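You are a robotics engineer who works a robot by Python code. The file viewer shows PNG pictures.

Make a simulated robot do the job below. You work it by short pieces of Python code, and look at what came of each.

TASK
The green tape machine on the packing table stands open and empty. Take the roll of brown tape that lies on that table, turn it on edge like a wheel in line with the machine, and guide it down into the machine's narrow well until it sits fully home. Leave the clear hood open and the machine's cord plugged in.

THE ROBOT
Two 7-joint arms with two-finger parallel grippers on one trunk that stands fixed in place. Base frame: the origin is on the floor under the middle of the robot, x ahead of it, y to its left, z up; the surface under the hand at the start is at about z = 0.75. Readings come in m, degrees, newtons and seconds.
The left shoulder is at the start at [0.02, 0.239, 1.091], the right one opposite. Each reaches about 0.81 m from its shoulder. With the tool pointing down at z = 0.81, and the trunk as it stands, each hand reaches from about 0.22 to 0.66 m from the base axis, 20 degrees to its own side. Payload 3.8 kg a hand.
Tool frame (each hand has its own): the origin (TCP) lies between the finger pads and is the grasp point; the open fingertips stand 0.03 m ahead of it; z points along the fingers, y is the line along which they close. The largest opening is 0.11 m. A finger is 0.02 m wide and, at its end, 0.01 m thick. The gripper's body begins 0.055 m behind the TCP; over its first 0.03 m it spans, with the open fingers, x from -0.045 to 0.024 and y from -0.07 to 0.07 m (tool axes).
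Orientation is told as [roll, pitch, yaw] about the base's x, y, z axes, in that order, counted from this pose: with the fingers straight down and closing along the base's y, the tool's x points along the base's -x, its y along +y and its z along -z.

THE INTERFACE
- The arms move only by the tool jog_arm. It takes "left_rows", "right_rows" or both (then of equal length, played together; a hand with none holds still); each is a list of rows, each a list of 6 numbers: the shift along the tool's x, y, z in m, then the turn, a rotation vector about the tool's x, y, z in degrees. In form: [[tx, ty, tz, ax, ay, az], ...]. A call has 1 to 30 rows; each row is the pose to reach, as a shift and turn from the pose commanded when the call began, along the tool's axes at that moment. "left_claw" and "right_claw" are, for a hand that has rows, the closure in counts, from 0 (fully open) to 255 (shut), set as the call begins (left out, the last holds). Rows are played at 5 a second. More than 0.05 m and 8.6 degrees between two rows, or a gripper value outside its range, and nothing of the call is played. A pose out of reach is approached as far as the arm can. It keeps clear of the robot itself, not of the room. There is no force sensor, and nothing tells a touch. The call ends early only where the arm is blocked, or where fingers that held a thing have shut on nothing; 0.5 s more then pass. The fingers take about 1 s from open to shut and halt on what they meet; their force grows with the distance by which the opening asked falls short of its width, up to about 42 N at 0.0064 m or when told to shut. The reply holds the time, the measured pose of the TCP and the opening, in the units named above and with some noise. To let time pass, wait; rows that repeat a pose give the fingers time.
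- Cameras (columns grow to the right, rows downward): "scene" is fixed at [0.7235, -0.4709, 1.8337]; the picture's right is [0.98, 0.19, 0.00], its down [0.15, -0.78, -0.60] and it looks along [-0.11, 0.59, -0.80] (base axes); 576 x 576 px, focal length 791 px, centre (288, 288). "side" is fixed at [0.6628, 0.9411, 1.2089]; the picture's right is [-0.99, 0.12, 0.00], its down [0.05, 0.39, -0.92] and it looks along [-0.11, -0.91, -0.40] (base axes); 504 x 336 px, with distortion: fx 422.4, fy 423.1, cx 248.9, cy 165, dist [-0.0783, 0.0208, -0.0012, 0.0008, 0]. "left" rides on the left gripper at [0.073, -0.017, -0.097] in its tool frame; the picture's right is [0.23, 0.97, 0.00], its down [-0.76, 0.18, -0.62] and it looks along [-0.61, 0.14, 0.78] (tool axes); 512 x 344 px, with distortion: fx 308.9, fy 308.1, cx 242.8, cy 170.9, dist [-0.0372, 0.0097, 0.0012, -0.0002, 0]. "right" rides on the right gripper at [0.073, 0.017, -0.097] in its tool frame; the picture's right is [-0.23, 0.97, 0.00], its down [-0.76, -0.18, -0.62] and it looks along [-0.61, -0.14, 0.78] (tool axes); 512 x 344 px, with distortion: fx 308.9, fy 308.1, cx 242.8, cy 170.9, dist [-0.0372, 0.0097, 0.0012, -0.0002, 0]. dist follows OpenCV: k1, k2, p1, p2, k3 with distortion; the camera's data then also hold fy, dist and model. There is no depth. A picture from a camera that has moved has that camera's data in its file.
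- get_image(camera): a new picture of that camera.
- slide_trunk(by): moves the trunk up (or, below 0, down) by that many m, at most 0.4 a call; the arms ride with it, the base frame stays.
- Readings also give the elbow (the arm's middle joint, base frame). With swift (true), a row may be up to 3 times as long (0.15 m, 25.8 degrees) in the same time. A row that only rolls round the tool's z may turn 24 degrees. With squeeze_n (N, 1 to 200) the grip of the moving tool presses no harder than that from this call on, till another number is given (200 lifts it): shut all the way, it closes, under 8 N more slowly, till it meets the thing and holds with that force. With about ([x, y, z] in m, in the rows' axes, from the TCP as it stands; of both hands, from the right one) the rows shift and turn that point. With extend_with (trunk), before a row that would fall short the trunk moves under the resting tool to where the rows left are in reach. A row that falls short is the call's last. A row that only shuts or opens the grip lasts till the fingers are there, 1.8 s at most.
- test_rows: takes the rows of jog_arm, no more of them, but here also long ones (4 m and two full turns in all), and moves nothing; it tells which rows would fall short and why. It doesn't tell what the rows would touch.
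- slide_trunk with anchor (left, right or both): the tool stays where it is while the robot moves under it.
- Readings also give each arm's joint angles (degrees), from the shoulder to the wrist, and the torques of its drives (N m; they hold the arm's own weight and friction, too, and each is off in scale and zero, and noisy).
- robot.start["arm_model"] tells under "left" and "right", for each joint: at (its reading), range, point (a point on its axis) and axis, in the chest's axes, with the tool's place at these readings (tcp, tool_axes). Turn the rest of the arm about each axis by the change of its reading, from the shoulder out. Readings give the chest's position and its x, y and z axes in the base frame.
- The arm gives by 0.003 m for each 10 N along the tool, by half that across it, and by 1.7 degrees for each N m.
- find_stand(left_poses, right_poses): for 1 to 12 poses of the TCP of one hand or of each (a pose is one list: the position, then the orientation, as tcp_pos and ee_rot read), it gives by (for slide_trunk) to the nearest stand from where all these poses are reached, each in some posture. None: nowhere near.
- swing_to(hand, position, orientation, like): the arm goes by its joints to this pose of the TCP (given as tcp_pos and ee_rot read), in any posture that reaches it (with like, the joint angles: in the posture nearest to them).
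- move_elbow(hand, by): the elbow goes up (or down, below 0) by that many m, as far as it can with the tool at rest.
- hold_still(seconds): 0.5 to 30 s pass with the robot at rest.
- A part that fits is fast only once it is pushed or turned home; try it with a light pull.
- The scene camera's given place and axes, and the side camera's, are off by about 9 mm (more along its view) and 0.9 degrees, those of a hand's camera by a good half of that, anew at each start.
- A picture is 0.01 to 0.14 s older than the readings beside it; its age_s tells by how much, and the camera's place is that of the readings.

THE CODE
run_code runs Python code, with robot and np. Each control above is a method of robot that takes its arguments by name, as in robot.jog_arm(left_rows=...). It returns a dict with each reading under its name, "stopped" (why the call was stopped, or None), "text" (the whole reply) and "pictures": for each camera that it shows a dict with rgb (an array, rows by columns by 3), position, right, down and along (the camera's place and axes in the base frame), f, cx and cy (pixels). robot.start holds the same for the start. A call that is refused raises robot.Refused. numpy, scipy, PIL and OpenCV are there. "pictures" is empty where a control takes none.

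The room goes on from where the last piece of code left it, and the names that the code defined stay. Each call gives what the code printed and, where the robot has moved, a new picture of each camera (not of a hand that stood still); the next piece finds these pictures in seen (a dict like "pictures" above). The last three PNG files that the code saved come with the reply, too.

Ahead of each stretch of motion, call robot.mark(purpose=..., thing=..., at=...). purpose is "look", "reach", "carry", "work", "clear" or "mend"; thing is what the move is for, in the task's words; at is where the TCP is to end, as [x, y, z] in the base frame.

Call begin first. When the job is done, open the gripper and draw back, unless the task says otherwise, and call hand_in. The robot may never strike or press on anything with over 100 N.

Request:
begin()

```text
The code runs in /workdir/runs/start0.
t: 0.0
left_tcp_pos: [0.4347, 0.3891, 1.0683]
left_ee_rot: [0.0, -0.1, 0.0]
left_opening: 0.11
left_joint angles: [99.1, 61.7, -72.6, 92.5, 96.0, -115.2, 32.8]
left_joint torques: [14.88, -1.14, 6.47, -0.74, -0.03, 0.01, -0.02]
left_elbow: [0.1942, 0.5089, 1.1293]
right_tcp_pos: [0.4209, -0.0152, 1.0817]
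right_ee_rot: [0.0, -0.1, 0.0]
right_opening: 0.1102
right_joint angles: [98.9, 11.3, -69.0, 86.1, -82.2, 113.0, -102.0]
right_joint torques: [16.22, 0.78, 6.7, -1.07, -0.16, -0.03, -0.03]
right_elbow: [0.3393, -0.2739, 1.1492]
trunk travel left (down, up): [-0.188, 0.382]
chest position: [0.0009, -0.0009, 1.0913]
chest axes: [[1.0, 0.0, 0.0], [0.0, 1.0, 0.0], [0.0, 0.0, 1.0]]
at 0 s; pictures: scene, right, left, side
```

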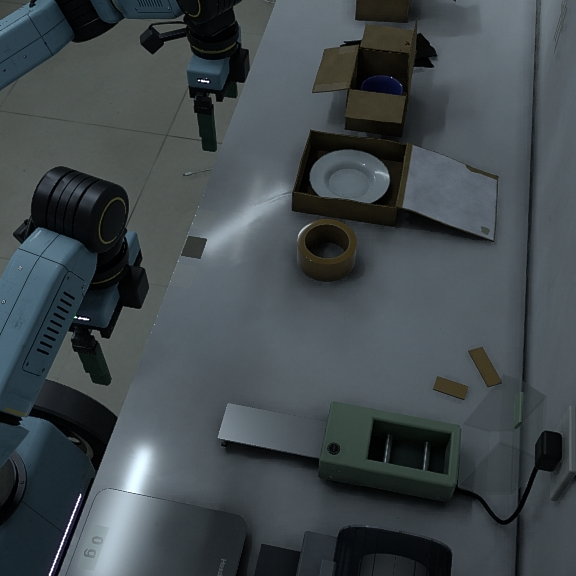

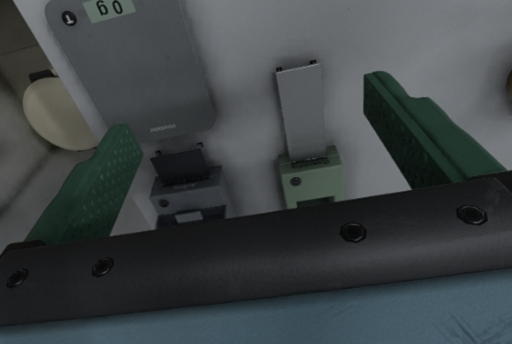

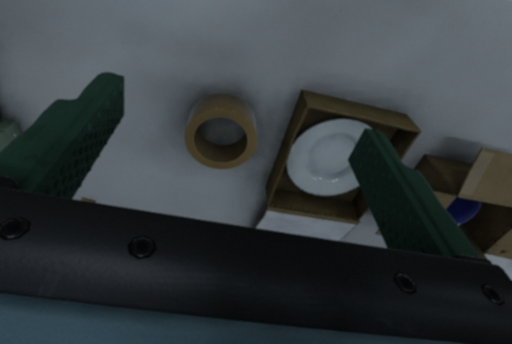

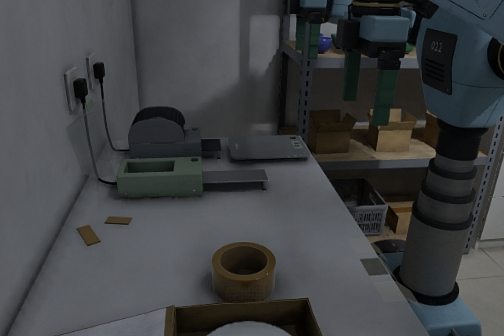

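```python
import numpy as np, cv2, json
from PIL import Image
S=robot.start
print(S.keys())
for k,v in S['pictures'].items():
    print(k,{a:b for a,b in v.items() if a!='rgb'})
print(json.dumps(S['arm_model'],default=str))
def crop(img,box,s,name,gain=1.5):
    im=np.asarray(img)[box[1]:box[3],box[0]:box[2]].astype(float)*gain
    im=cv2.resize(np.clip(im,0,255).astype(np.uint8),None,fx=s,fy=s,interpolation=cv2.INTER_CUBIC)
    Image.fromarray(im).save(name)
P=S['pictures']
crop(P['scene']['rgb'],(300,360,570,540),4,'a.png',1.8)
crop(P['side']['rgb'],(60,100,280,220),5,'b.png',1.8)
crop(P['scene']['rgb'],(270,190,390,310),7,'c.png',1.8)
```

```text
dict_keys(['stopped', 'text', 't', 'left_tcp_pos', 'left_ee_rot', 'left_opening', 'left_joint angles', 'left_joint torques', 'left_elbow', 'right_tcp_pos', 'right_ee_rot', 'right_opening', 'right_joint angles', 'right_joint torques', 'right_elbow', 'trunk travel left (down, up)', 'chest position', 'chest axes', 'pictures', 'arm_model'])
scene {'position': array([ 0.7235, -0.4709,  1.8337]), 'right': array([0.982 , 0.1891, 0.    ]), 'down': array([ 0.1506, -0.782 , -0.6048]), 'along': array([-0.1144,  0.5939, -0.7964]), 'f': 791.3, 'cx': 288.0, 'cy': 288.0, 'age_s': 0.048}
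right {'position': array([0.3491, 0.002 , 1.179 ]), 'right': array([2.269e-01, 9.740e-01, 2.000e-04]), 'down': array([ 0.7615, -0.1775,  0.6234]), 'along': array([ 0.6072, -0.1412, -0.7819]), 'f': 308.9, 'cx': 242.8, 'cy': 170.9, 'fy': 308.1, 'dist': array([-0.0372,  0.0097,  0.0012, -0.0002,  0.    ]), 'model': 'radial', 'age_s': 0.04}
left {'position': array([0.3632, 0.3726, 1.165 ]), 'right': array([-2.276e-01,  9.738e-01,  9.000e-04]), 'down': array([0.7621, 0.1774, 0.6226]), 'along': array([ 0.6061,  0.1424, -0.7825]), 'f': 308.9, 'cx': 242.8, 'cy': 170.9, 'fy': 308.1, 'dist': array([-0.0372,  0.0097,  0.0012, -0.0002,  0.    ]), 'model': 'radial', 'age_s': 0.022}
side {'position': array([0.6628, 0.9411, 1.2089]), 'right': array([-0.9926,  0.1213,  0.    ]), 'down': array([ 0.048 ,  0.393 , -0.9183]), 'along': array([-0.1114, -0.9115, -0.3959]), 'f': 422.4, 'cx': 248.9, 'cy': 165.0, 'fy': 423.1, 'dist': array([-0.0783,  0.0208, -0.0012,  0.0008,  0.    ]), 'model': 'radial', 'age_s': 0.04}
{"left": {"at": [99.12, 61.73, -72.58, 92.47, 95.96, -115.17, 32.76], "range": [[-66.0, 170.0], [-23.0, 147.0], [-147.0, 147.0], [2.0, 144.0], [-164.0, 164.0], [-115.0, 115.0], [-172.0, 172.0]], "point": [[0.02, 0.1698, 0.0], [0.02, 0.2388, 0.0], [0.0652, 0.324, 0.0073], [0.1939, 0.5094, 0.0369], [0.2812, 0.4882, 0.0801], [0.4353, 0.3892, 0.1662], [0.4353, 0.3892, 0.1112]], "axis": [[0.0, -1.0, 0.0], [-0.1585, 0.0, 0.9874], [-0.4676, -0.8808, -0.0751], [0.4116, -0.1418, -0.9003], [-0.7614, 0.4894, -0.4251], [-0.5409, -0.8411, 0.0005], [0.0004, 0.0004, 1.0]], "slides": [false, false, false, false, false, false, false], "tcp": [0.4352, 0.3891, -0.0238], "tool_axes": [[-1.0, -0.0002, 0.0004], [-0.0002, 1.0, -0.0004], [-0.0004, -0.0004, -1.0]]}, "right": {"at": [98.9, 11.32, -69.03, 86.08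, -82.18, 113.04, -102.03], "range": [[-66.0, 170.0], [-23.0, 147.0], [-147.0, 147.0], [2.0, 144.0], [-164.0, 164.0], [-115.0, 115.0], [-172.0, 172.0]], "point": [[0.02, -0.1698, 0.0], [0.02, -0.2388, 0.0], [0.1137, -0.2578, 0.0147], [0.336, -0.275, 0.0602], [0.3826, -0.197, 0.1012], [0.4214, -0.0148, 0.1804], [0.4214, -0.0148, 0.1254]], "axis": [[0.0, -1.0, 0.0], [0.1547, 0.0, -0.988], [0.9687, -0.1963, 0.1517], [-0.2139, -0.351, 0.9116], [0.1917, 0.9, 0.3915], [-0.9781, 0.2083, 0.0], [0.0, 0.0001, -1.0]], "slides": [false, false, false, false, false, false, false], "tcp": [0.4214, -0.0148, -0.0096], "tool_axes": [[-1.0, -0.0001, 0.0], [-0.0001, 1.0, 0.0001], [0.0, 0.0001, -1.0]]}}
at 0 s; pictures: a.png, b.png, c.png
```

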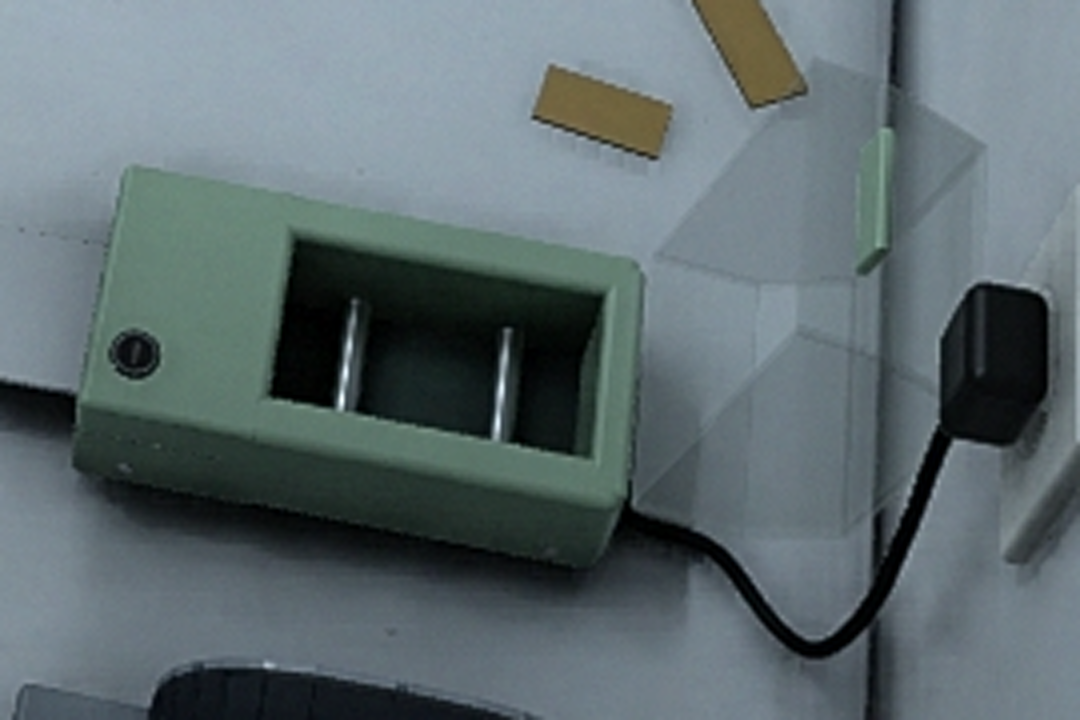

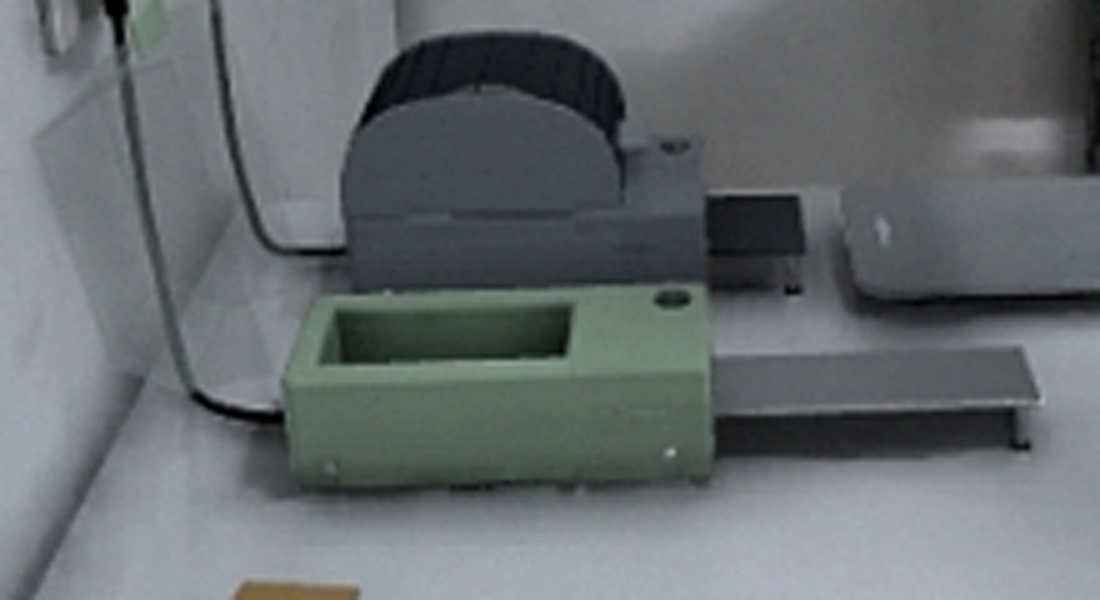

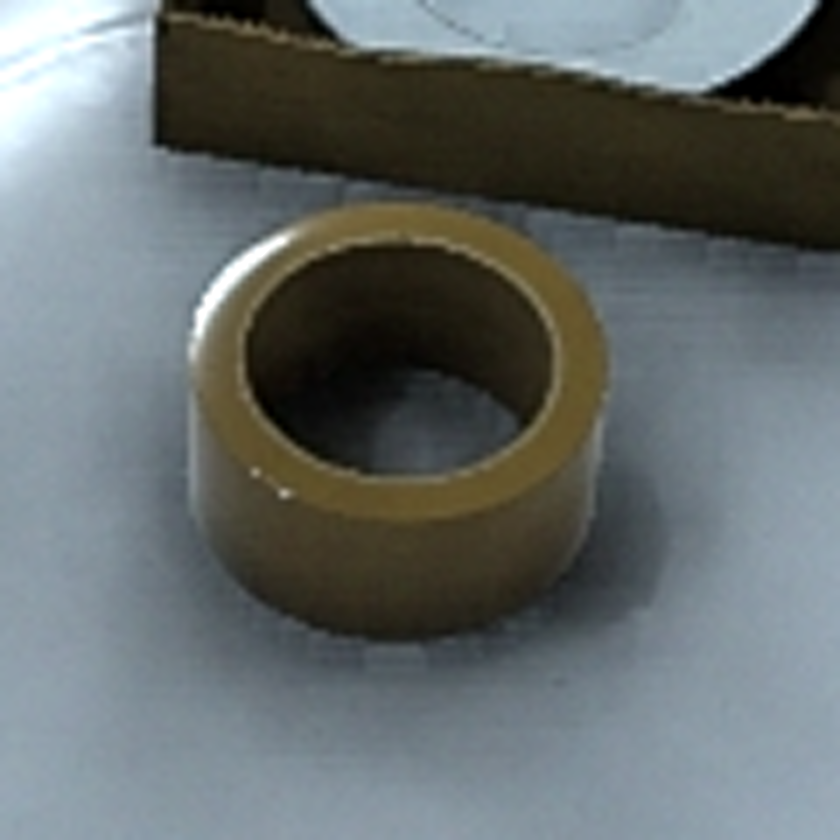

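```python
def avg(cam,n=8):
    ims=[];
    for i in range(n):
        r=robot.get_image(camera=cam); p=r['pictures'][cam]; ims.append(p['rgb'].astype(float))
    p=dict(p); p['rgb']=np.mean(ims,0); return p
A={c:avg(c) for c in ['scene','side','left','right']}
def KD(p):
    return np.array([[p['f'],0,p['cx']],[0,p.get('fy',p['f']),p['cy']],[0,0,1.]]), np.array(p.get('dist',np.zeros(5)),float)
def Rc(p): return np.array([p['right'],p['down'],p['along']])
def ray(p,uv):
    K,D=KD(p); n=cv2.undistortPoints(np.array(uv,float).reshape(-1,1,2),K,D).reshape(-1,2)
    d=np.c_[n,np.ones(len(n))]@Rc(p); return d/np.linalg.norm(d,axis=1)[:,None]
def onz(p,uv,z):
    d=ray(p,uv); return p['position']+d*((z-p['position'][2])/d[:,2])[:,None]
def proj(p,X):
    K,D=KD(p); Xc=(np.array(X,float).reshape(-1,3)-p['position'])@Rc(p).T
    return cv2.projectPoints(Xc,np.zeros(3),np.zeros(3),K,D)[0].reshape(-1,2)
def tri(obs):
    M=np.zeros((3,3));b=np.zeros(3)
    for p,uv in obs:
        d=ray(p,uv)[0];Q=np.eye(3)-np.outer(d,d);M+=Q;b+=Q@p['position']
    X=np.linalg.solve(M,b); return X,[np.round(proj(p,X)[0]-uv,1) for p,uv in obs]
crop(A['side']['rgb'],(190,225,300,315),8,'a.png',2)
crop(A['left']['rgb'],(170,80,280,180),8,'b.png',2)
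crop(A['right']['rgb'],(250,50,380,220),6,'c.png',2)
print(robot.get_image(camera='side')['text'])
```

```text
taken
at 0 s; pictures: a.png, b.png, c.png
```

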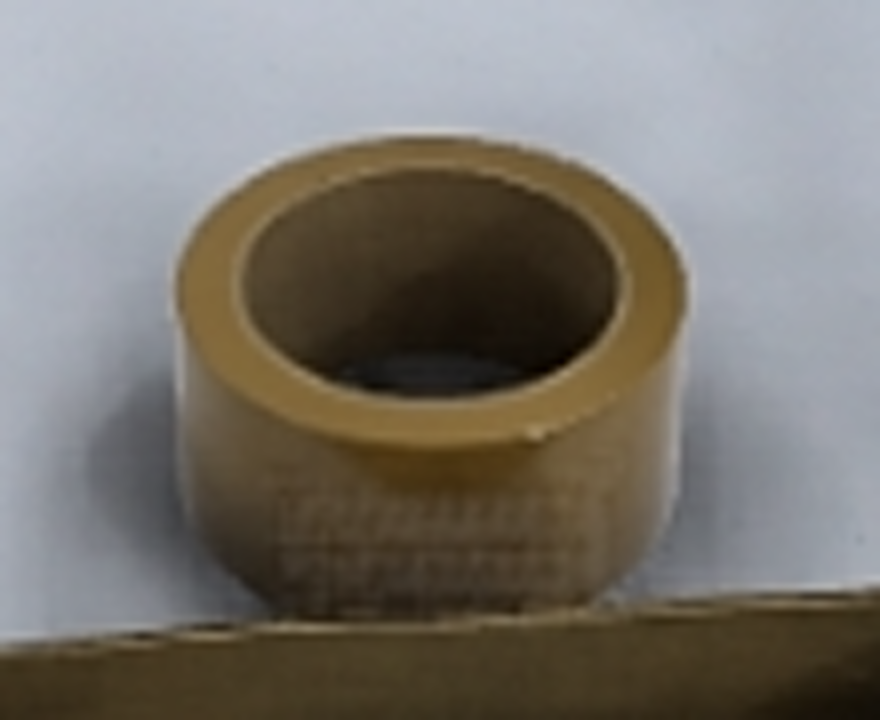

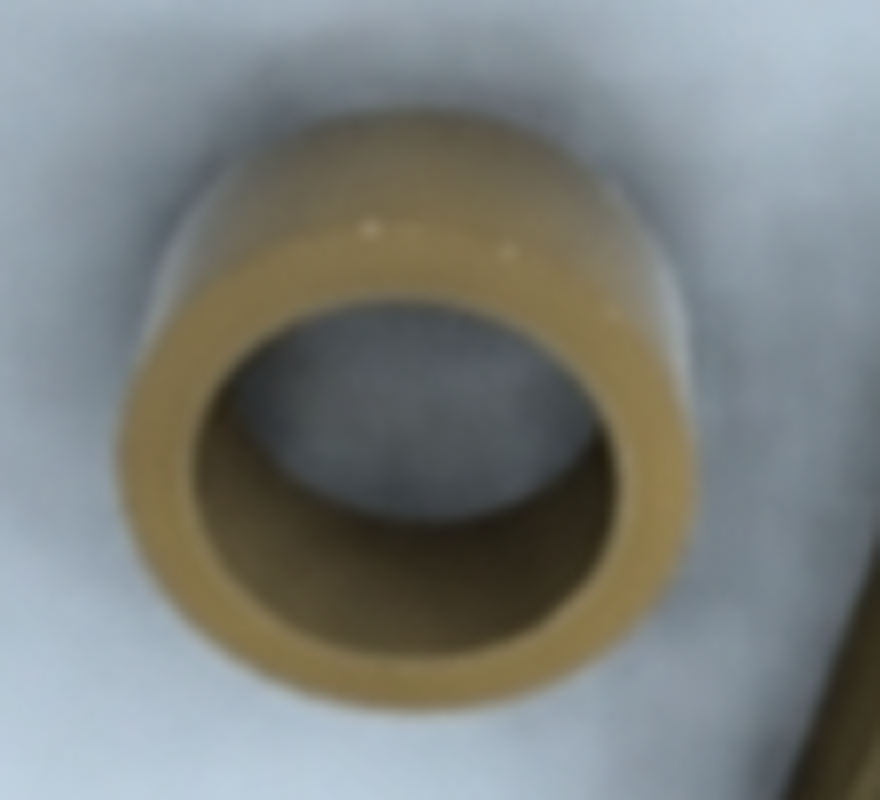

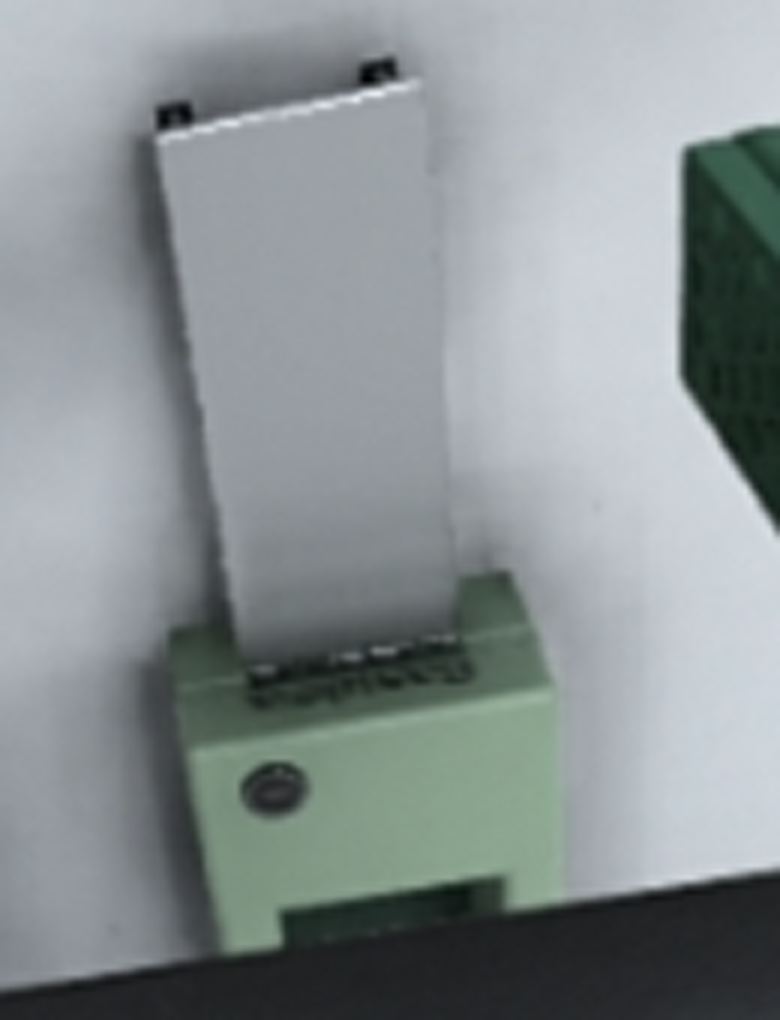

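```python
def U(x0,y0,s,X,Y): return np.array([x0+(X+.5)/s-.5,y0+(Y+.5)/s-.5])
sc=lambda X,Y:U(300,360,4,X,Y); si=lambda X,Y:U(60,100,5,X,Y); ri=lambda X,Y:U(250,50,6,X,Y)
OBS={
'wFL':{'scene':sc(291,232),'side':si(569,358),'right':ri(505,874)},
'wFR':{'scene':sc(268,399),'side':si(575,303),'right':ri(279,911)},
'wBL':{'scene':sc(609,293),'side':si(320,366)},
'wBR':{'scene':sc(594,461),'side':si(336,307)},
'btn':{'scene':sc(134,354),'side':si(673,297),'right':ri(274,790)},
'trL':{'scene':np.array([227,404.]),'side':si(1041,402),'right':ri(422,80)},
'trR':{'scene':np.array([218,438.]),'side':si(1022,347),'right':ri(158,137)},
'roll':{'scene':U(270,190,7,400,360),'side':U(190,225,8,432,283),'left':U(170,80,8,407,478)},
}
for k,o in OBS.items():
    X,e=tri([(A[c],uv) for c,uv in o.items()]); print(k,X.round(4),e)
    for c,uv in o.items(): print('    ',c,onz(A[c],uv,X[2])[0].round(4))
for c,f,pts in [('scene',(270,190,7),[(192,360),(610,365),(245,360),(556,362)]),('side',(190,225,8),[(174,290),(690,290),(243,285),(620,285)]),('left',(170,80,8),[(115,465),(698,480),(192,475),(620,485)])]:
    X=onz(A[c],[U(*f,*q) for q in pts],0.80); print(c,np.linalg.norm(X[0]-X[1]),np.linalg.norm(X[2]-X[3]))
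crop(A['scene']['rgb'],(0,0,576,576),2,'a.png',1.8)
crop(A['side']['rgb'],(0,0,504,336),2.5,'b.png',1.8)
```

```text
wFL [0.7289 0.0722 0.8183] [array([-8.8,  3.5]), array([-1.2,  3. ]), array([3.6, 7.4])]
     scene [0.7405 0.0802 0.8183]
     side [0.727  0.0562 0.8183]
     right [0.7108 0.0673 0.8183]
wFR [0.7289 0.0088 0.8179] [array([-9.2,  2.4]), array([-1.2,  3. ]), array([2.5, 7.3])]
     scene [0.7408 0.0147 0.8179]
     side [ 0.7269 -0.0097  0.8179]
     right [0.7111 0.0067 0.8179]
wBL [0.844  0.0705 0.8277] [array([-6.4,  0.1]), array([-4.1, -0.3])]
     scene [0.8527 0.0724 0.8277]
     side [0.8346 0.0732 0.8277]
wBR [0.8444 0.0063 0.829 ] [array([-5.6,  0. ]), array([-3.2, -0.2])]
     scene [0.8517 0.0078 0.829 ]
     side [0.8366 0.0087 0.829 ]
btn [0.6814 0.0141 0.8214] [array([-8.9,  3. ]), array([-0.7,  2.8]), array([3.6, 7.6])]
     scene [0.6927 0.021  0.8214]
     side [ 0.6797 -0.0029  0.8214]
     right [0.6646 0.0106 0.8214]
trL [0.5142 0.0722 0.7876] [array([-8. ,  2.4]), array([-0.7,  1.6]), array([4.7, 7.2])]
     scene [0.5249 0.0784 0.7876]
     side [0.5112 0.0638 0.7876]
     right [0.5035 0.0671 0.7876]
trR [0.514  0.0147 0.7898] [array([-8.8,  2.3]), array([-0.6,  1.6]), array([4.8, 7.7])]
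     scene [0.5256 0.0206 0.7898]
     side [0.5111 0.0053 0.7898]
     right [0.5024 0.0102 0.7898]
roll [0.6083 0.3986 0.8067] [array([-8.6,  2.3]), array([-2.1,  3. ]), array([0.4, 9. ])]
     scene [0.6218 0.4064 0.8067]
     side [0.6041 0.3911 0.8067]
     left [0.5936 0.3953 0.8067]
scene 0.102508193345272 0.07629425506408641
side 0.10373515427605368 0.07594944120874139
left 0.10163303498468673 0.07476437800777475
at 0 s; pictures: a.png, b.png
```

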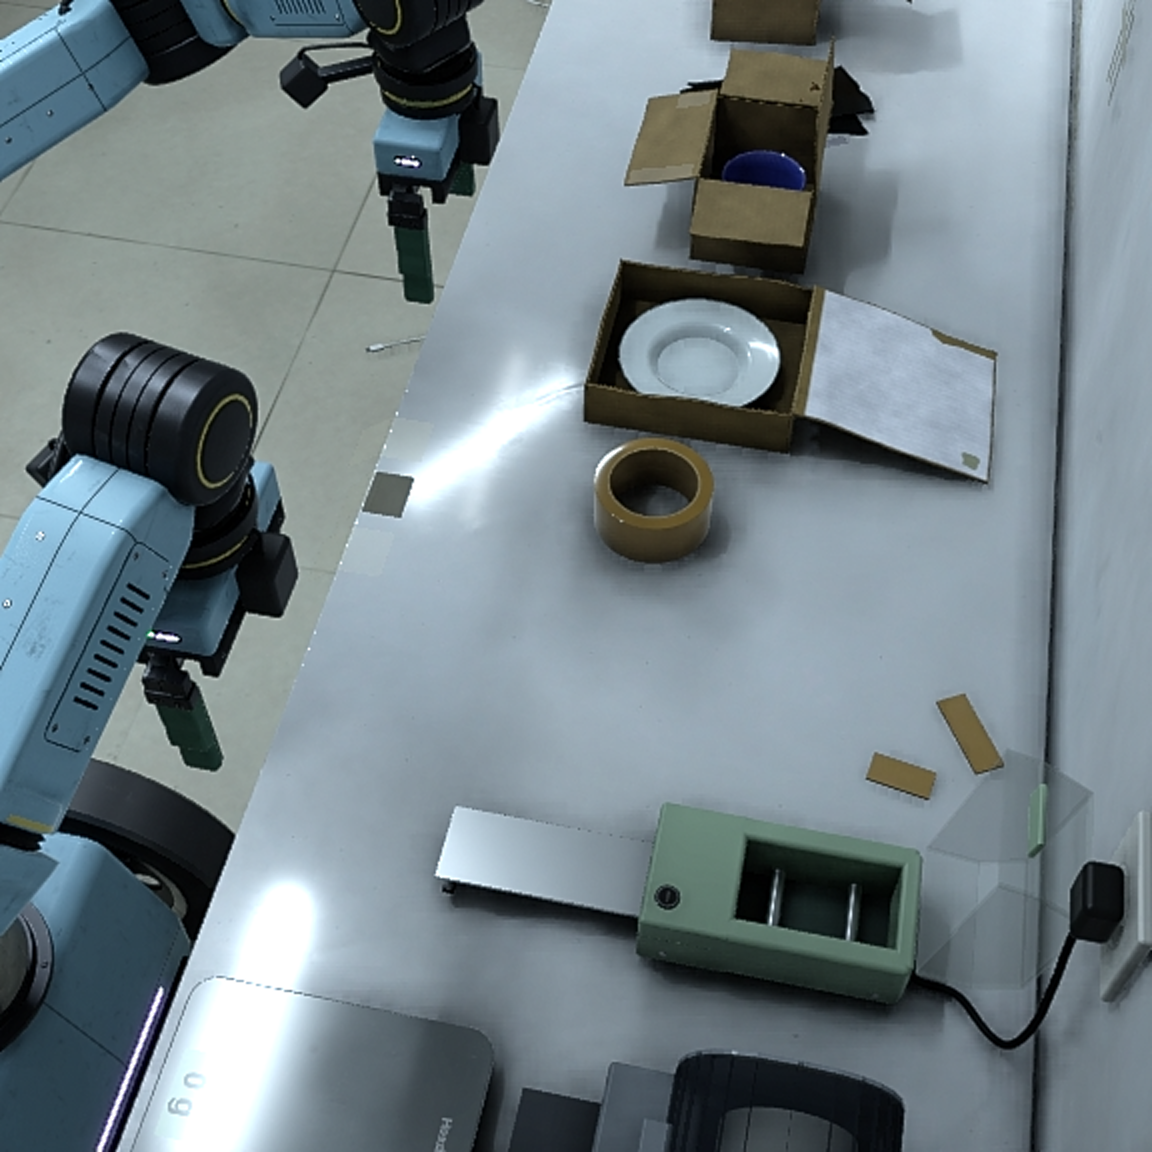

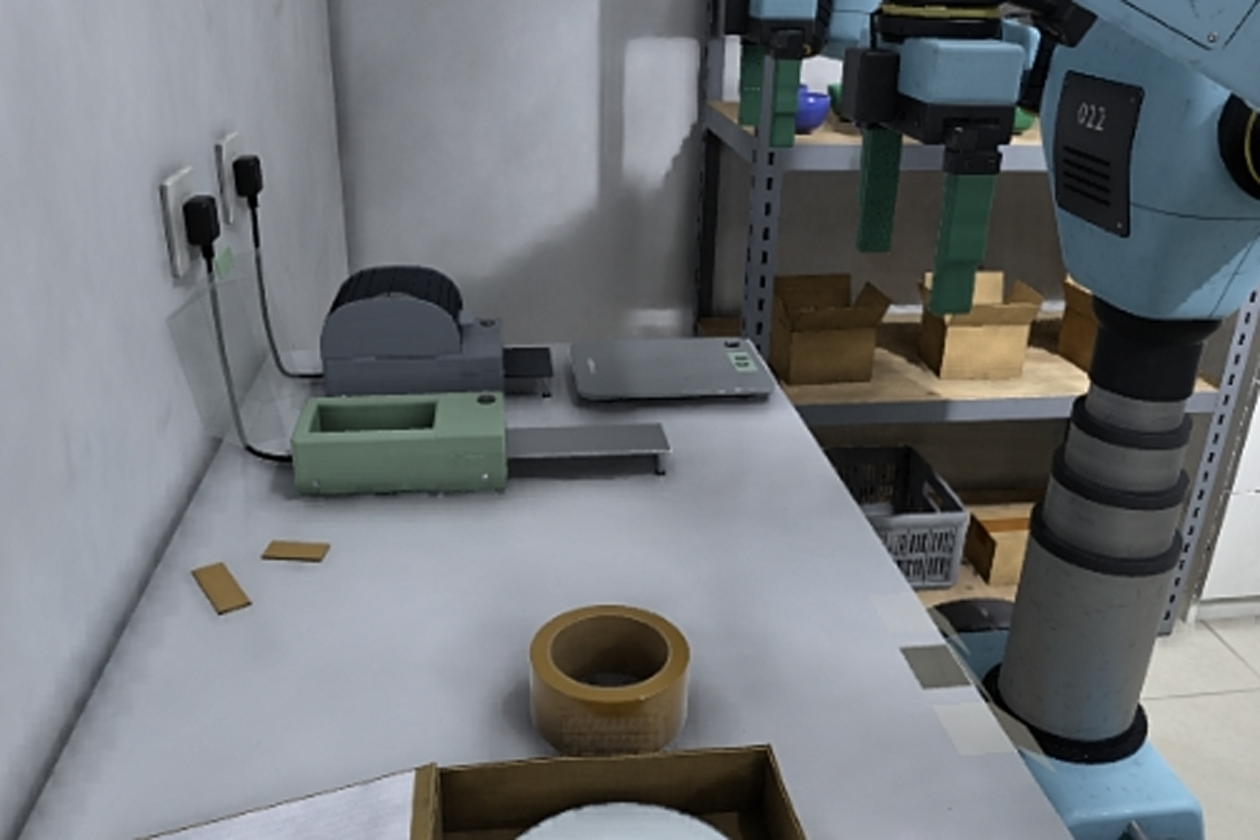

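```python
from scipy.spatial.transform import Rotation as Rot
R0=np.diag([-1.,1,-1])
def rpy2R(r): return Rot.from_euler('xyz',r,degrees=True).as_matrix()@R0
def R2rpy(R): return Rot.from_matrix(R@R0.T).as_euler('xyz',degrees=True)
def pose(r,h): return np.array(r[h+'_tcp_pos']),rpy2R(r[h+'_ee_rot'])
def tips(op):
    return np.array([[x,s*(op/2+t),0.03] for s in(-1,1) for t in (0,0.01) for x in (-.01,.01)])
def view(p,box,s,gain=2,pts=None,lines=None,gamma=1.0):
    im=np.clip(np.asarray(p['rgb'])[box[1]:box[3],box[0]:box[2]].astype(float)*gain,0,255)
    im=255*(im/255)**gamma
    im=np.clip(cv2.resize(im,None,fx=s,fy=s,interpolation=cv2.INTER_CUBIC),0,255).astype(np.uint8).copy()
    f=lambda X:((proj(p,X)-np.array(box[:2])+.5)*s-.5)
    if pts is not None:
        for q in f(pts): cv2.circle(im,tuple(int(round(a)) for a in q),2,(255,0,0),-1)
    if lines is not None:
        for L in lines: cv2.polylines(im,[np.round(f(L)*16).astype(np.int32)],False,(255,0,0),1,cv2.LINE_AA,4)
    return im
def save(ims,name):
    if not isinstance(ims,list): ims=[ims]
    h=max(i.shape[0] for i in ims)
    Image.fromarray(np.hstack([np.pad(i,((0,h-i.shape[0]),(0,0),(0,0))) for i in ims])).save(name)
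T={h:pose(S,h)[0]+tips(.11)@pose(S,h)[1].T for h in('left','right')}
allT=np.vstack(list(T.values()))
for c in('scene','side'):
    print(c,proj(A[c],allT).round(1))
save([view(A['scene'],(185,70,255,165),8,2.5,allT),view(A['scene'],(65,310,135,405),8,2.5,allT)],'a.png')
save([view(A['side'],(330,45,405,140),8,2.5,allT),view(A['side'],(280,0,340,75),8,2.5,allT)],'b.png')
save([view(A['left'],(0,0,512,344),1.5,2,T['left']),view(A['right'],(0,0,512,344),1.5,2,T['right'])],'c.png')
```

```text
scene [[203.9 156.2]
 [190.5 154.4]
 [202.2 161. ]
 [188.7 159.1]
 [222.1 107. ]
 [209.4 105.4]
 [223.6 102.8]
 [211.  101.2]
 [100.8 390.2]
 [ 84.  387.3]
 [ 97.9 397.9]
 [ 80.9 394.9]
 [130.7 312.3]
 [115.  309.8]
 [133.2 305.8]
 [117.6 303.3]]
side [[342.  104.7]
 [354.5 104.3]
 [339.9 103. ]
 [352.2 102.6]
 [369.2 127. ]
 [383.8 126.5]
 [372.2 129.5]
 [387.  128.9]
 [293.6  54.8]
 [301.8  54.7]
 [292.7  54.2]
 [300.8  54.1]
 [304.7  62.7]
 [313.7  62.6]
 [305.9  63.5]
 [314.9  63.3]]
at 0 s; pictures: a.png, b.png, c.png
```

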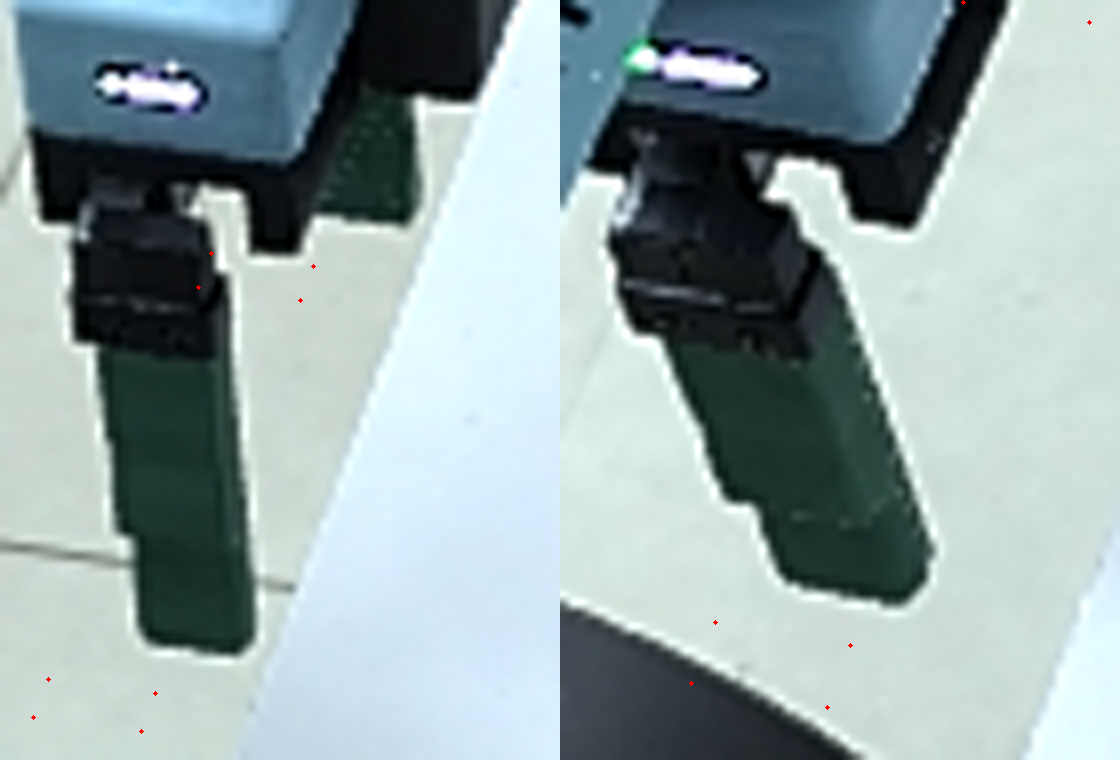

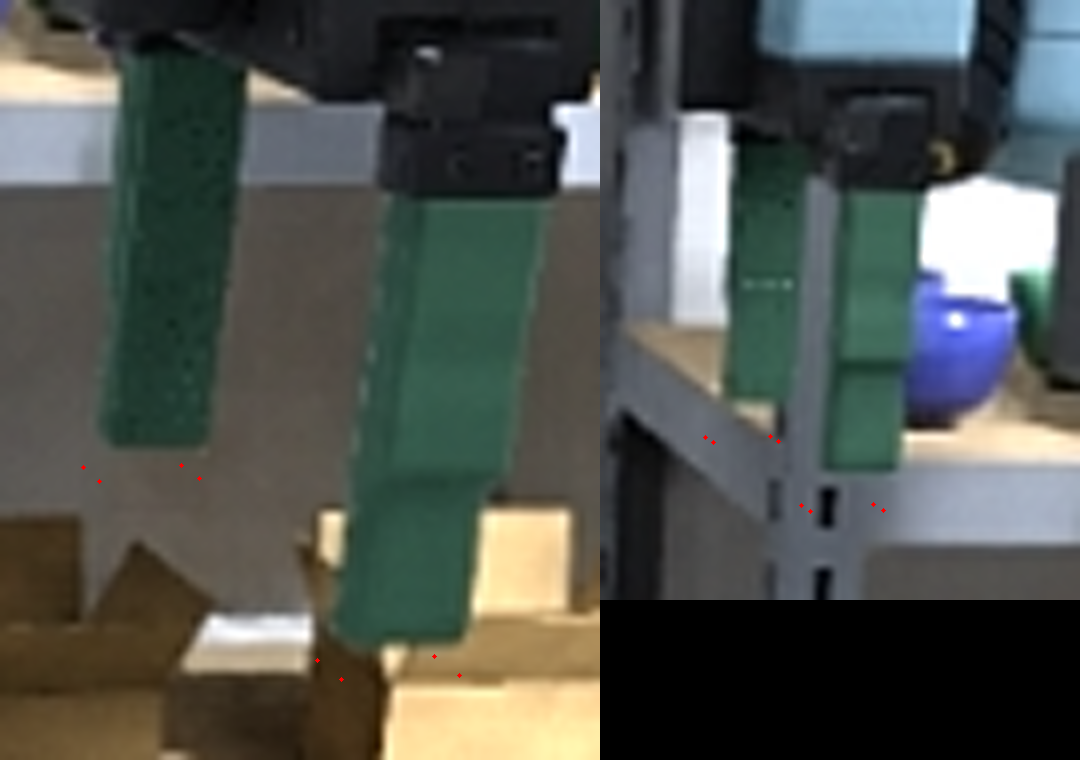

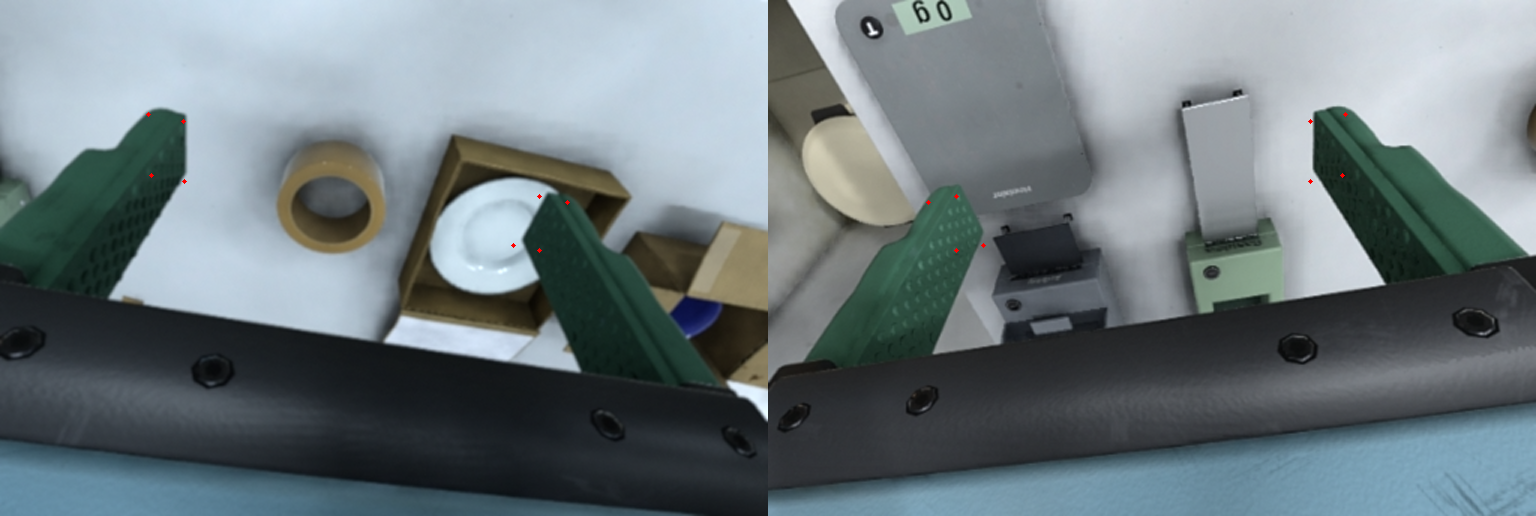

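```python
save([view(A['left'],(80,60,140,135),6,2.5),view(A['left'],(335,115,395,190),6,2.5),view(A['right'],(95,110,155,185),6,2.5),view(A['right'],(350,60,410,135),6,2.5)],'a.png')
save([view(A['left'],(250,80,430,240),4,2.5),view(A['scene'],(280,115,510,255),4,2.2)],'b.png')
save([view(A['side'],(60,200,400,336),4,2.2)],'c.png')
```

```text
at 0 s; pictures: a.png, b.png, c.png
```

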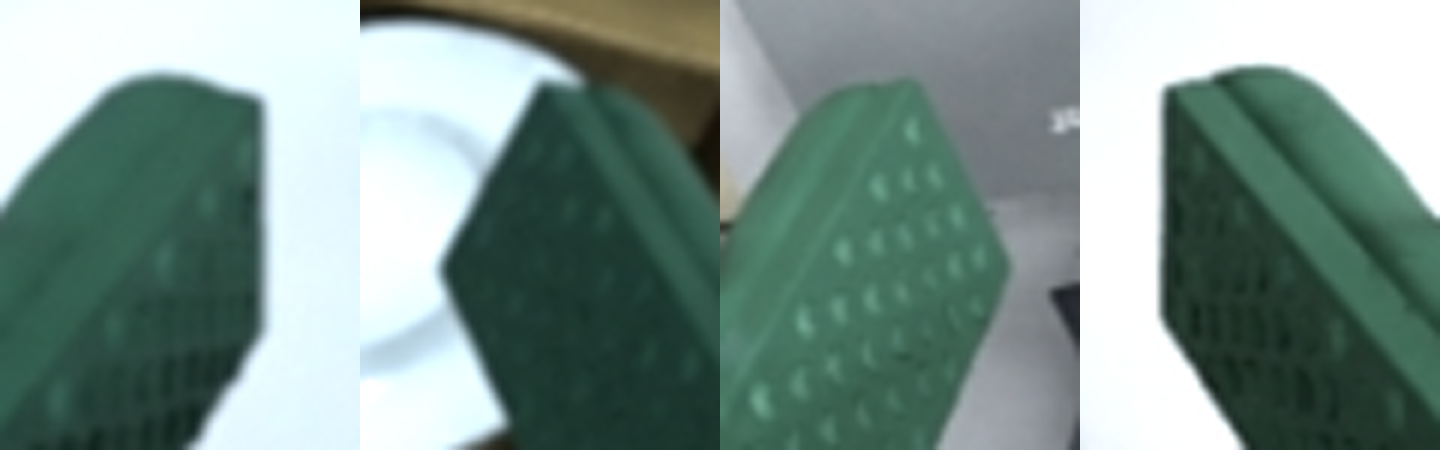

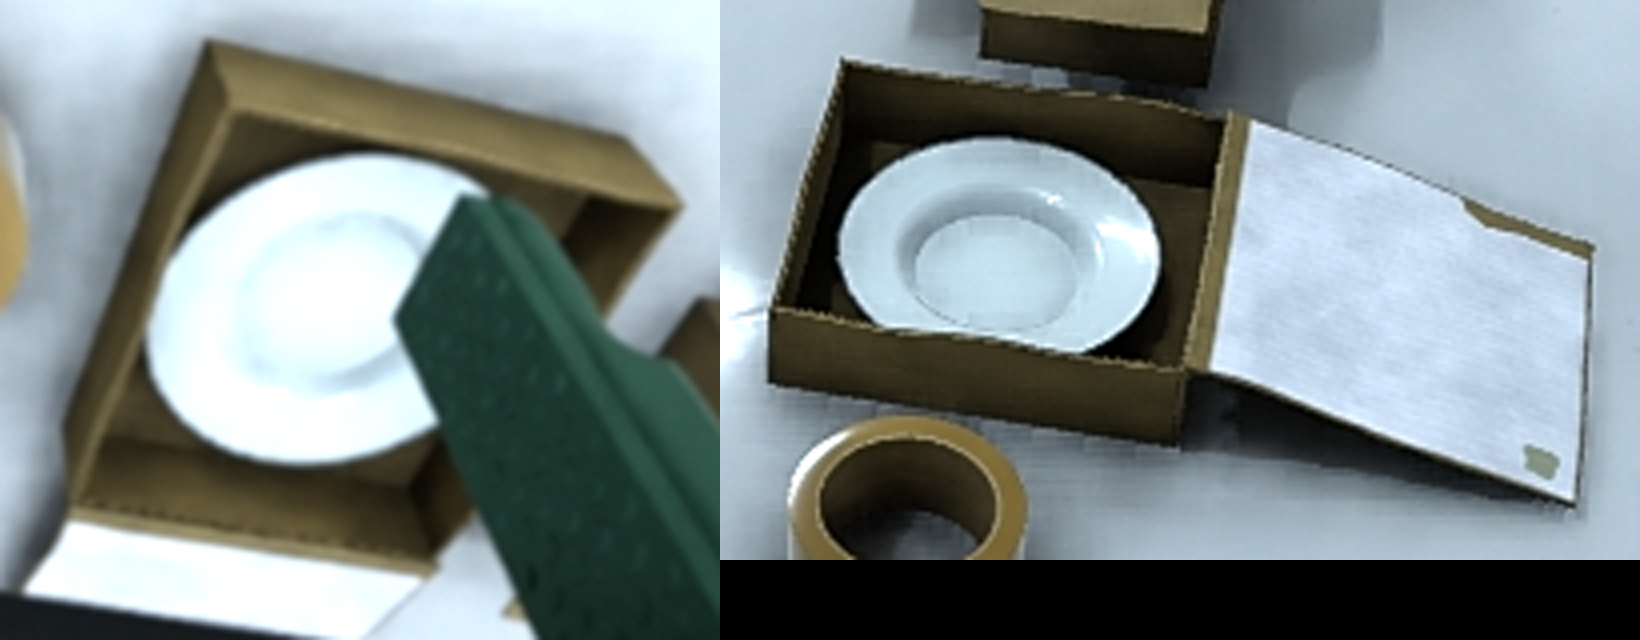

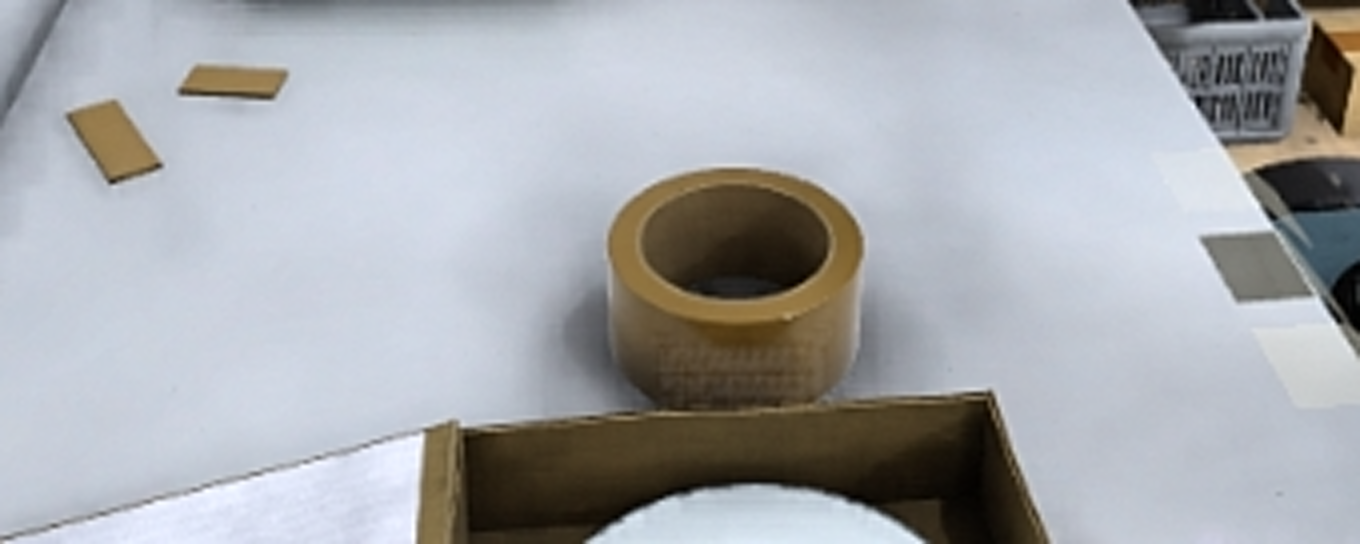

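```python
from scipy.optimize import least_squares
CAMS=['scene','side','left','right']
def corr(p,d):
    q=dict(p); R=Rc(p); u,_,vt=np.linalg.svd(R); R=u@vt
    q['position']=p['position']+d[:3]@R
    R2=Rot.from_rotvec(d[3:]).as_matrix()@R
    q['right'],q['down'],q['along']=R2; return q
VIEWS={c:(c,A[c]) for c in CAMS}
l2=lambda X,Y:U(250,80,4,X,Y); s2=lambda X,Y:U(280,115,4,X-720,Y); d2=lambda X,Y:U(60,200,4,X,Y); sf=lambda X,Y:U(0,0,2,X,Y)
OBS.update({
'bx1':{'left':l2(228,108),'scene':s2(771,308),'side':d2(992,391)},
'bx1b':{'left':l2(207,39),'scene':s2(769,381)},
'bx2':{'left':l2(684,208),'scene':s2(841,58)},
'bx3':{'left':l2(68,521),'scene':s2(1211,370),'side':d2(423,432)},
'bx4':{'left':l2(425,577),'scene':s2(1252,122)},
't1':{'scene':sc(551,65),'side':d2(273,98)},
't2':{'scene':sc(673,105),'side':d2(178,94)},
't3':{'scene':sc(657,157),'side':d2(196,65)},
't4':{'scene':sc(532,117),'side':d2(289,69)},
't5':{'scene':sc(753,107),'side':d2(117,99)},
't6':{'scene':sc(807,91),'side':d2(66,113)},
'g1':{'scene':sf(414,477),'side':d2(1237,302)},
'g2':{'scene':sf(402,517),'side':d2(1199,236)},
})
pl,Rl=pose(S,'left'); pr,Rr=pose(S,'right')
W=lambda h,x:(pose(S,h)[0]+pose(S,h)[1]@np.array(x))
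KN=[('scene',W('left',[0,-.065,.03]),U(185,70,8,193,652),1.),
('scene',W('left',[-.01,.055,.03]),U(185,70,8,411,224),1.),
('scene',W('right',[0,-.065,.03]),U(65,310,8,843-560,597),1.),
('scene',W('right',[-.01,-.055,.03]),U(65,310,8,936-560,550),1.),
('side',W('left',[0,-.055,.03]),U(330,45,8,157,446),.7),
('side',W('left',[0,.065,.03]),U(330,45,8,409,646),1.),
('side',W('right',[0,.065,.03]),U(280,0,8,865-600,470),.7),
('side',W('right',[0,-.055,.03]),U(280,0,8,764-600,401),.7),
('left',W('left',[.01,-.055,.03]),U(80,60,6,263,98),1.5),
('left',W('left',[-.01,-.055,.03]),U(80,60,6,264,330),1.5),
('left',W('left',[.01,.055,.03]),U(335,115,6,541-360,82),1.5),
('left',W('left',[-.01,.055,.03]),U(335,115,6,439-360,270),1.5),
('right',W('right',[.01,-.055,.03]),U(95,110,6,917-720,80),1.5),
('right',W('right',[-.01,-.055,.03]),U(95,110,6,1012-720,268),1.5),
('right',W('right',[.01,.055,.03]),U(350,60,6,1164-1080,88),1.5),
('right',W('right',[-.01,.055,.03]),U(350,60,6,1162-1080,318),1.5)]
TABLE=['t1','t2','t3','t4','t5','t6','g1','g2','bx1b']; TOP=['wFL','wFR','wBL','wBR']
def BA(verbose=True):
    names=list(OBS)
    X0=np.array([tri([(VIEWS[c][1],uv) for c,uv in OBS[k].items()])[0] for k in names])
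    def res(x,det=False):
        d=dict(zip(CAMS,x[:24].reshape(4,6))); X=dict(zip(names,x[26:].reshape(-1,3)))
        V={k:corr(p,d[c]) for k,(c,p) in VIEWS.items()}
        r=[]
        for c in CAMS:
            k=1 if c in('scene','side') else .55
            r+=list(d[c][:3]/(np.array([.006,.006,.009])*k))+list(d[c][3:]/np.radians(.6*k))
        for k in names:
            for c,uv in OBS[k].items():
                e=proj(V[c],X[k])[0]-uv; r+=list(e/.5)
                if det and np.abs(e).max()>.8: print(k,c,e.round(1))
        for c,Xk,uv,s in KN:
            e=proj(V[c],Xk)[0]-uv; r+=list(e/s)
            if det: print('kn',c,e.round(1))
        r+=[(X[k][2]-x[24]-(.001 if k[0]=='t' else 0))/.0007 for k in TABLE]+[(X[k][2]-x[25])/.0003 for k in TOP]+[(x[24]-.75)/.005]
        return np.array(r)
    s=least_squares(res,np.r_[np.zeros(24),.75,.82,X0.ravel()],x_scale=.01,loss='soft_l1')
    res(s.x,verbose); cov=np.linalg.inv(s.jac.T@s.jac); sd=np.sqrt(np.diag(cov))
    d=dict(zip(CAMS,s.x[:24].reshape(4,6))); X=dict(zip(names,s.x[26:].reshape(-1,3)))
    for c in CAMS: print(c,(d[c][:3]*1000).round(1),np.degrees(d[c][3:]).round(2))
    print('table,top',s.x[24:26],sd[24:26])
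    for i,k in enumerate(names): print(k,X[k].round(4),(sd[26+3*i:29+3*i]*1000).round(1))
    return d,X
DC,XP=BA()
C={c:corr(A[c],DC[c]) for c in CAMS}
```

```text
wBL side [-1. -0.]
bx1 left [ 0.2 -0.8]
kn scene [-0.3 -0.7]
kn scene [-0.4  0.1]
kn scene [0.5 0.2]
kn scene [0.3 0.1]
kn side [ 0.7 -0.2]
kn side [ 0.2 -0.2]
kn side [-0.   0.3]
kn side [-0.   0.1]
kn left [ 0.5 -0.7]
kn left [0.2 1.9]
kn left [-0.2 -0.9]
kn left [-1.3  1. ]
kn right [-0.4 -0.7]
kn right [0.8 0.9]
kn right [-0.2 -0.9]
kn right [-0.5  1.1]
scene [-3.   7.7  3.7] [0.22 0.69 0.64]
side [-0.9  1.8 -0.6] [ 0.67 -0.    0.96]
left [-1.7  1.5  2.6] [-0.06 -0.03  0.1 ]
right [-1.6  2.9  0.1] [ 0.25 -0.3   0.36]
table,top [0.75054908 0.80781563] [0.00154363 0.00150046]
wFL [0.7275 0.0711 0.8079] [1.4 1.4 1.5]
wFR [0.7284 0.007  0.8077] [1.4 1.5 1.5]
wBL [0.8403 0.0706 0.8078] [1.9 1.6 1.5]
wBR [0.8408 0.0062 0.8079] [1.8 1.6 1.5]
btn [0.6805 0.0117 0.8107] [1.3 1.3 1.6]
trL [0.5117 0.0679 0.7758] [1.  1.3 1.7]
trR [0.5123 0.0097 0.7771] [1.  1.2 1.7]
roll [0.6028 0.3948 0.7964] [1.1 1.3 1.5]
bx1 [0.5236 0.4937 0.8002] [1.2 1.4 1.6]
bx1b [0.5225 0.4939 0.7507] [1.2 1.6 1.7]
bx2 [0.523  0.6604 0.801 ] [1.4 2.8 2.9]
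bx3 [0.7199 0.4957 0.8   ] [1.5 1.6 1.7]
bx4 [0.7202 0.6601 0.7973] [1.8 2.6 2.6]
t1 [0.8169 0.1954 0.7513] [1.7 1.6 1.6]
t2 [0.8653 0.1873 0.7512] [1.8 1.7 1.7]
t3 [0.8608 0.1622 0.7518] [1.8 1.7 1.7]
t4 [0.812  0.17   0.7518] [1.7 1.6 1.6]
t5 [0.8953 0.192  0.7516] [1.9 1.7 1.6]
t6 [0.9163 0.2037 0.7516] [2.1 1.8 1.6]
g1 [0.3876 0.3966 0.7505] [1.2 1.5 1.6]
g2 [0.3887 0.3502 0.7505] [1.2 1.4 1.6]
at 0 s; pictures: none, as the robot has not moved
```

```python
def ony(p,uv,y):
    d=ray(p,uv); return p['position']+d*((y-p['position'][1])/d[:,1])[:,None]
print(ony(C['scene'],[sc(360,302),sc(512,331)],.071))
print('outer top',onz(C['scene'],[sc(128,165),sc(643,262),sc(627,497),sc(78,400)],.808))
print('tab',tri([(C['scene'],sc(875,195)),(C['side'],si(147,25))]))
print('hood corner',tri([(C['scene'],sc(815,60)),(C['side'],si(118,62))]),tri([(C['scene'],sc(985,148)),(C['side'],si(35,135))]))
def circ(c,ax,r,n=72):
    ax=np.array(ax,float);ax/=np.linalg.norm(ax);a=np.cross(ax,[1,0,0]) if abs(ax[0])<.9 else np.cross(ax,[0,1,0]);a/=np.linalg.norm(a);b=np.cross(ax,a)
    t=np.linspace(0,2*np.pi,n);return np.array(c)+r*(np.outer(np.cos(t),a)+np.outer(np.sin(t),b))
RO,RI,WD=.0515,.038,.048
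def rollL(c,ax):
    ax=np.array(ax,float);c=np.array(c);return [circ(c+s*WD/2*ax,ax,r) for s in(-1,1) for r in(RO,RI)]
L=rollL([.603,.395,.774],[0,0,1])
save([view(C['scene'],(285,210,370,295),6,2,lines=L),view(C['side'],(200,230,285,315),6,2,lines=L),view(C['left'],(178,88,263,173),6,2,lines=L)],'a.png')
save([view(C['scene'],(355,405,465,490),9,3,gamma=.7)],'b.png')
```

```text
[[0.75641379 0.071      0.76585206]
 [0.81232696 0.071      0.76532145]]
outer top [[ 0.66539271  0.08652087  0.808     ]
 [ 0.85158342  0.08532777  0.808     ]
 [ 0.85304633 -0.004532    0.808     ]
 [ 0.66431367 -0.0076217   0.808     ]]
tab (array([0.90074775, 0.04082481, 0.95697899]), [array([ 0., -0.]), array([0., 0.])])
hood corner (array([0.89108526, 0.09159531, 0.95358046]), [array([ 8.1, -1. ]), array([5.1, 1. ])]) (array([0.94140522, 0.08495513, 0.92370692]), [array([-0.3,  0. ]), array([-0.2, -0. ])])
at 0 s; pictures: a.png, b.png
```

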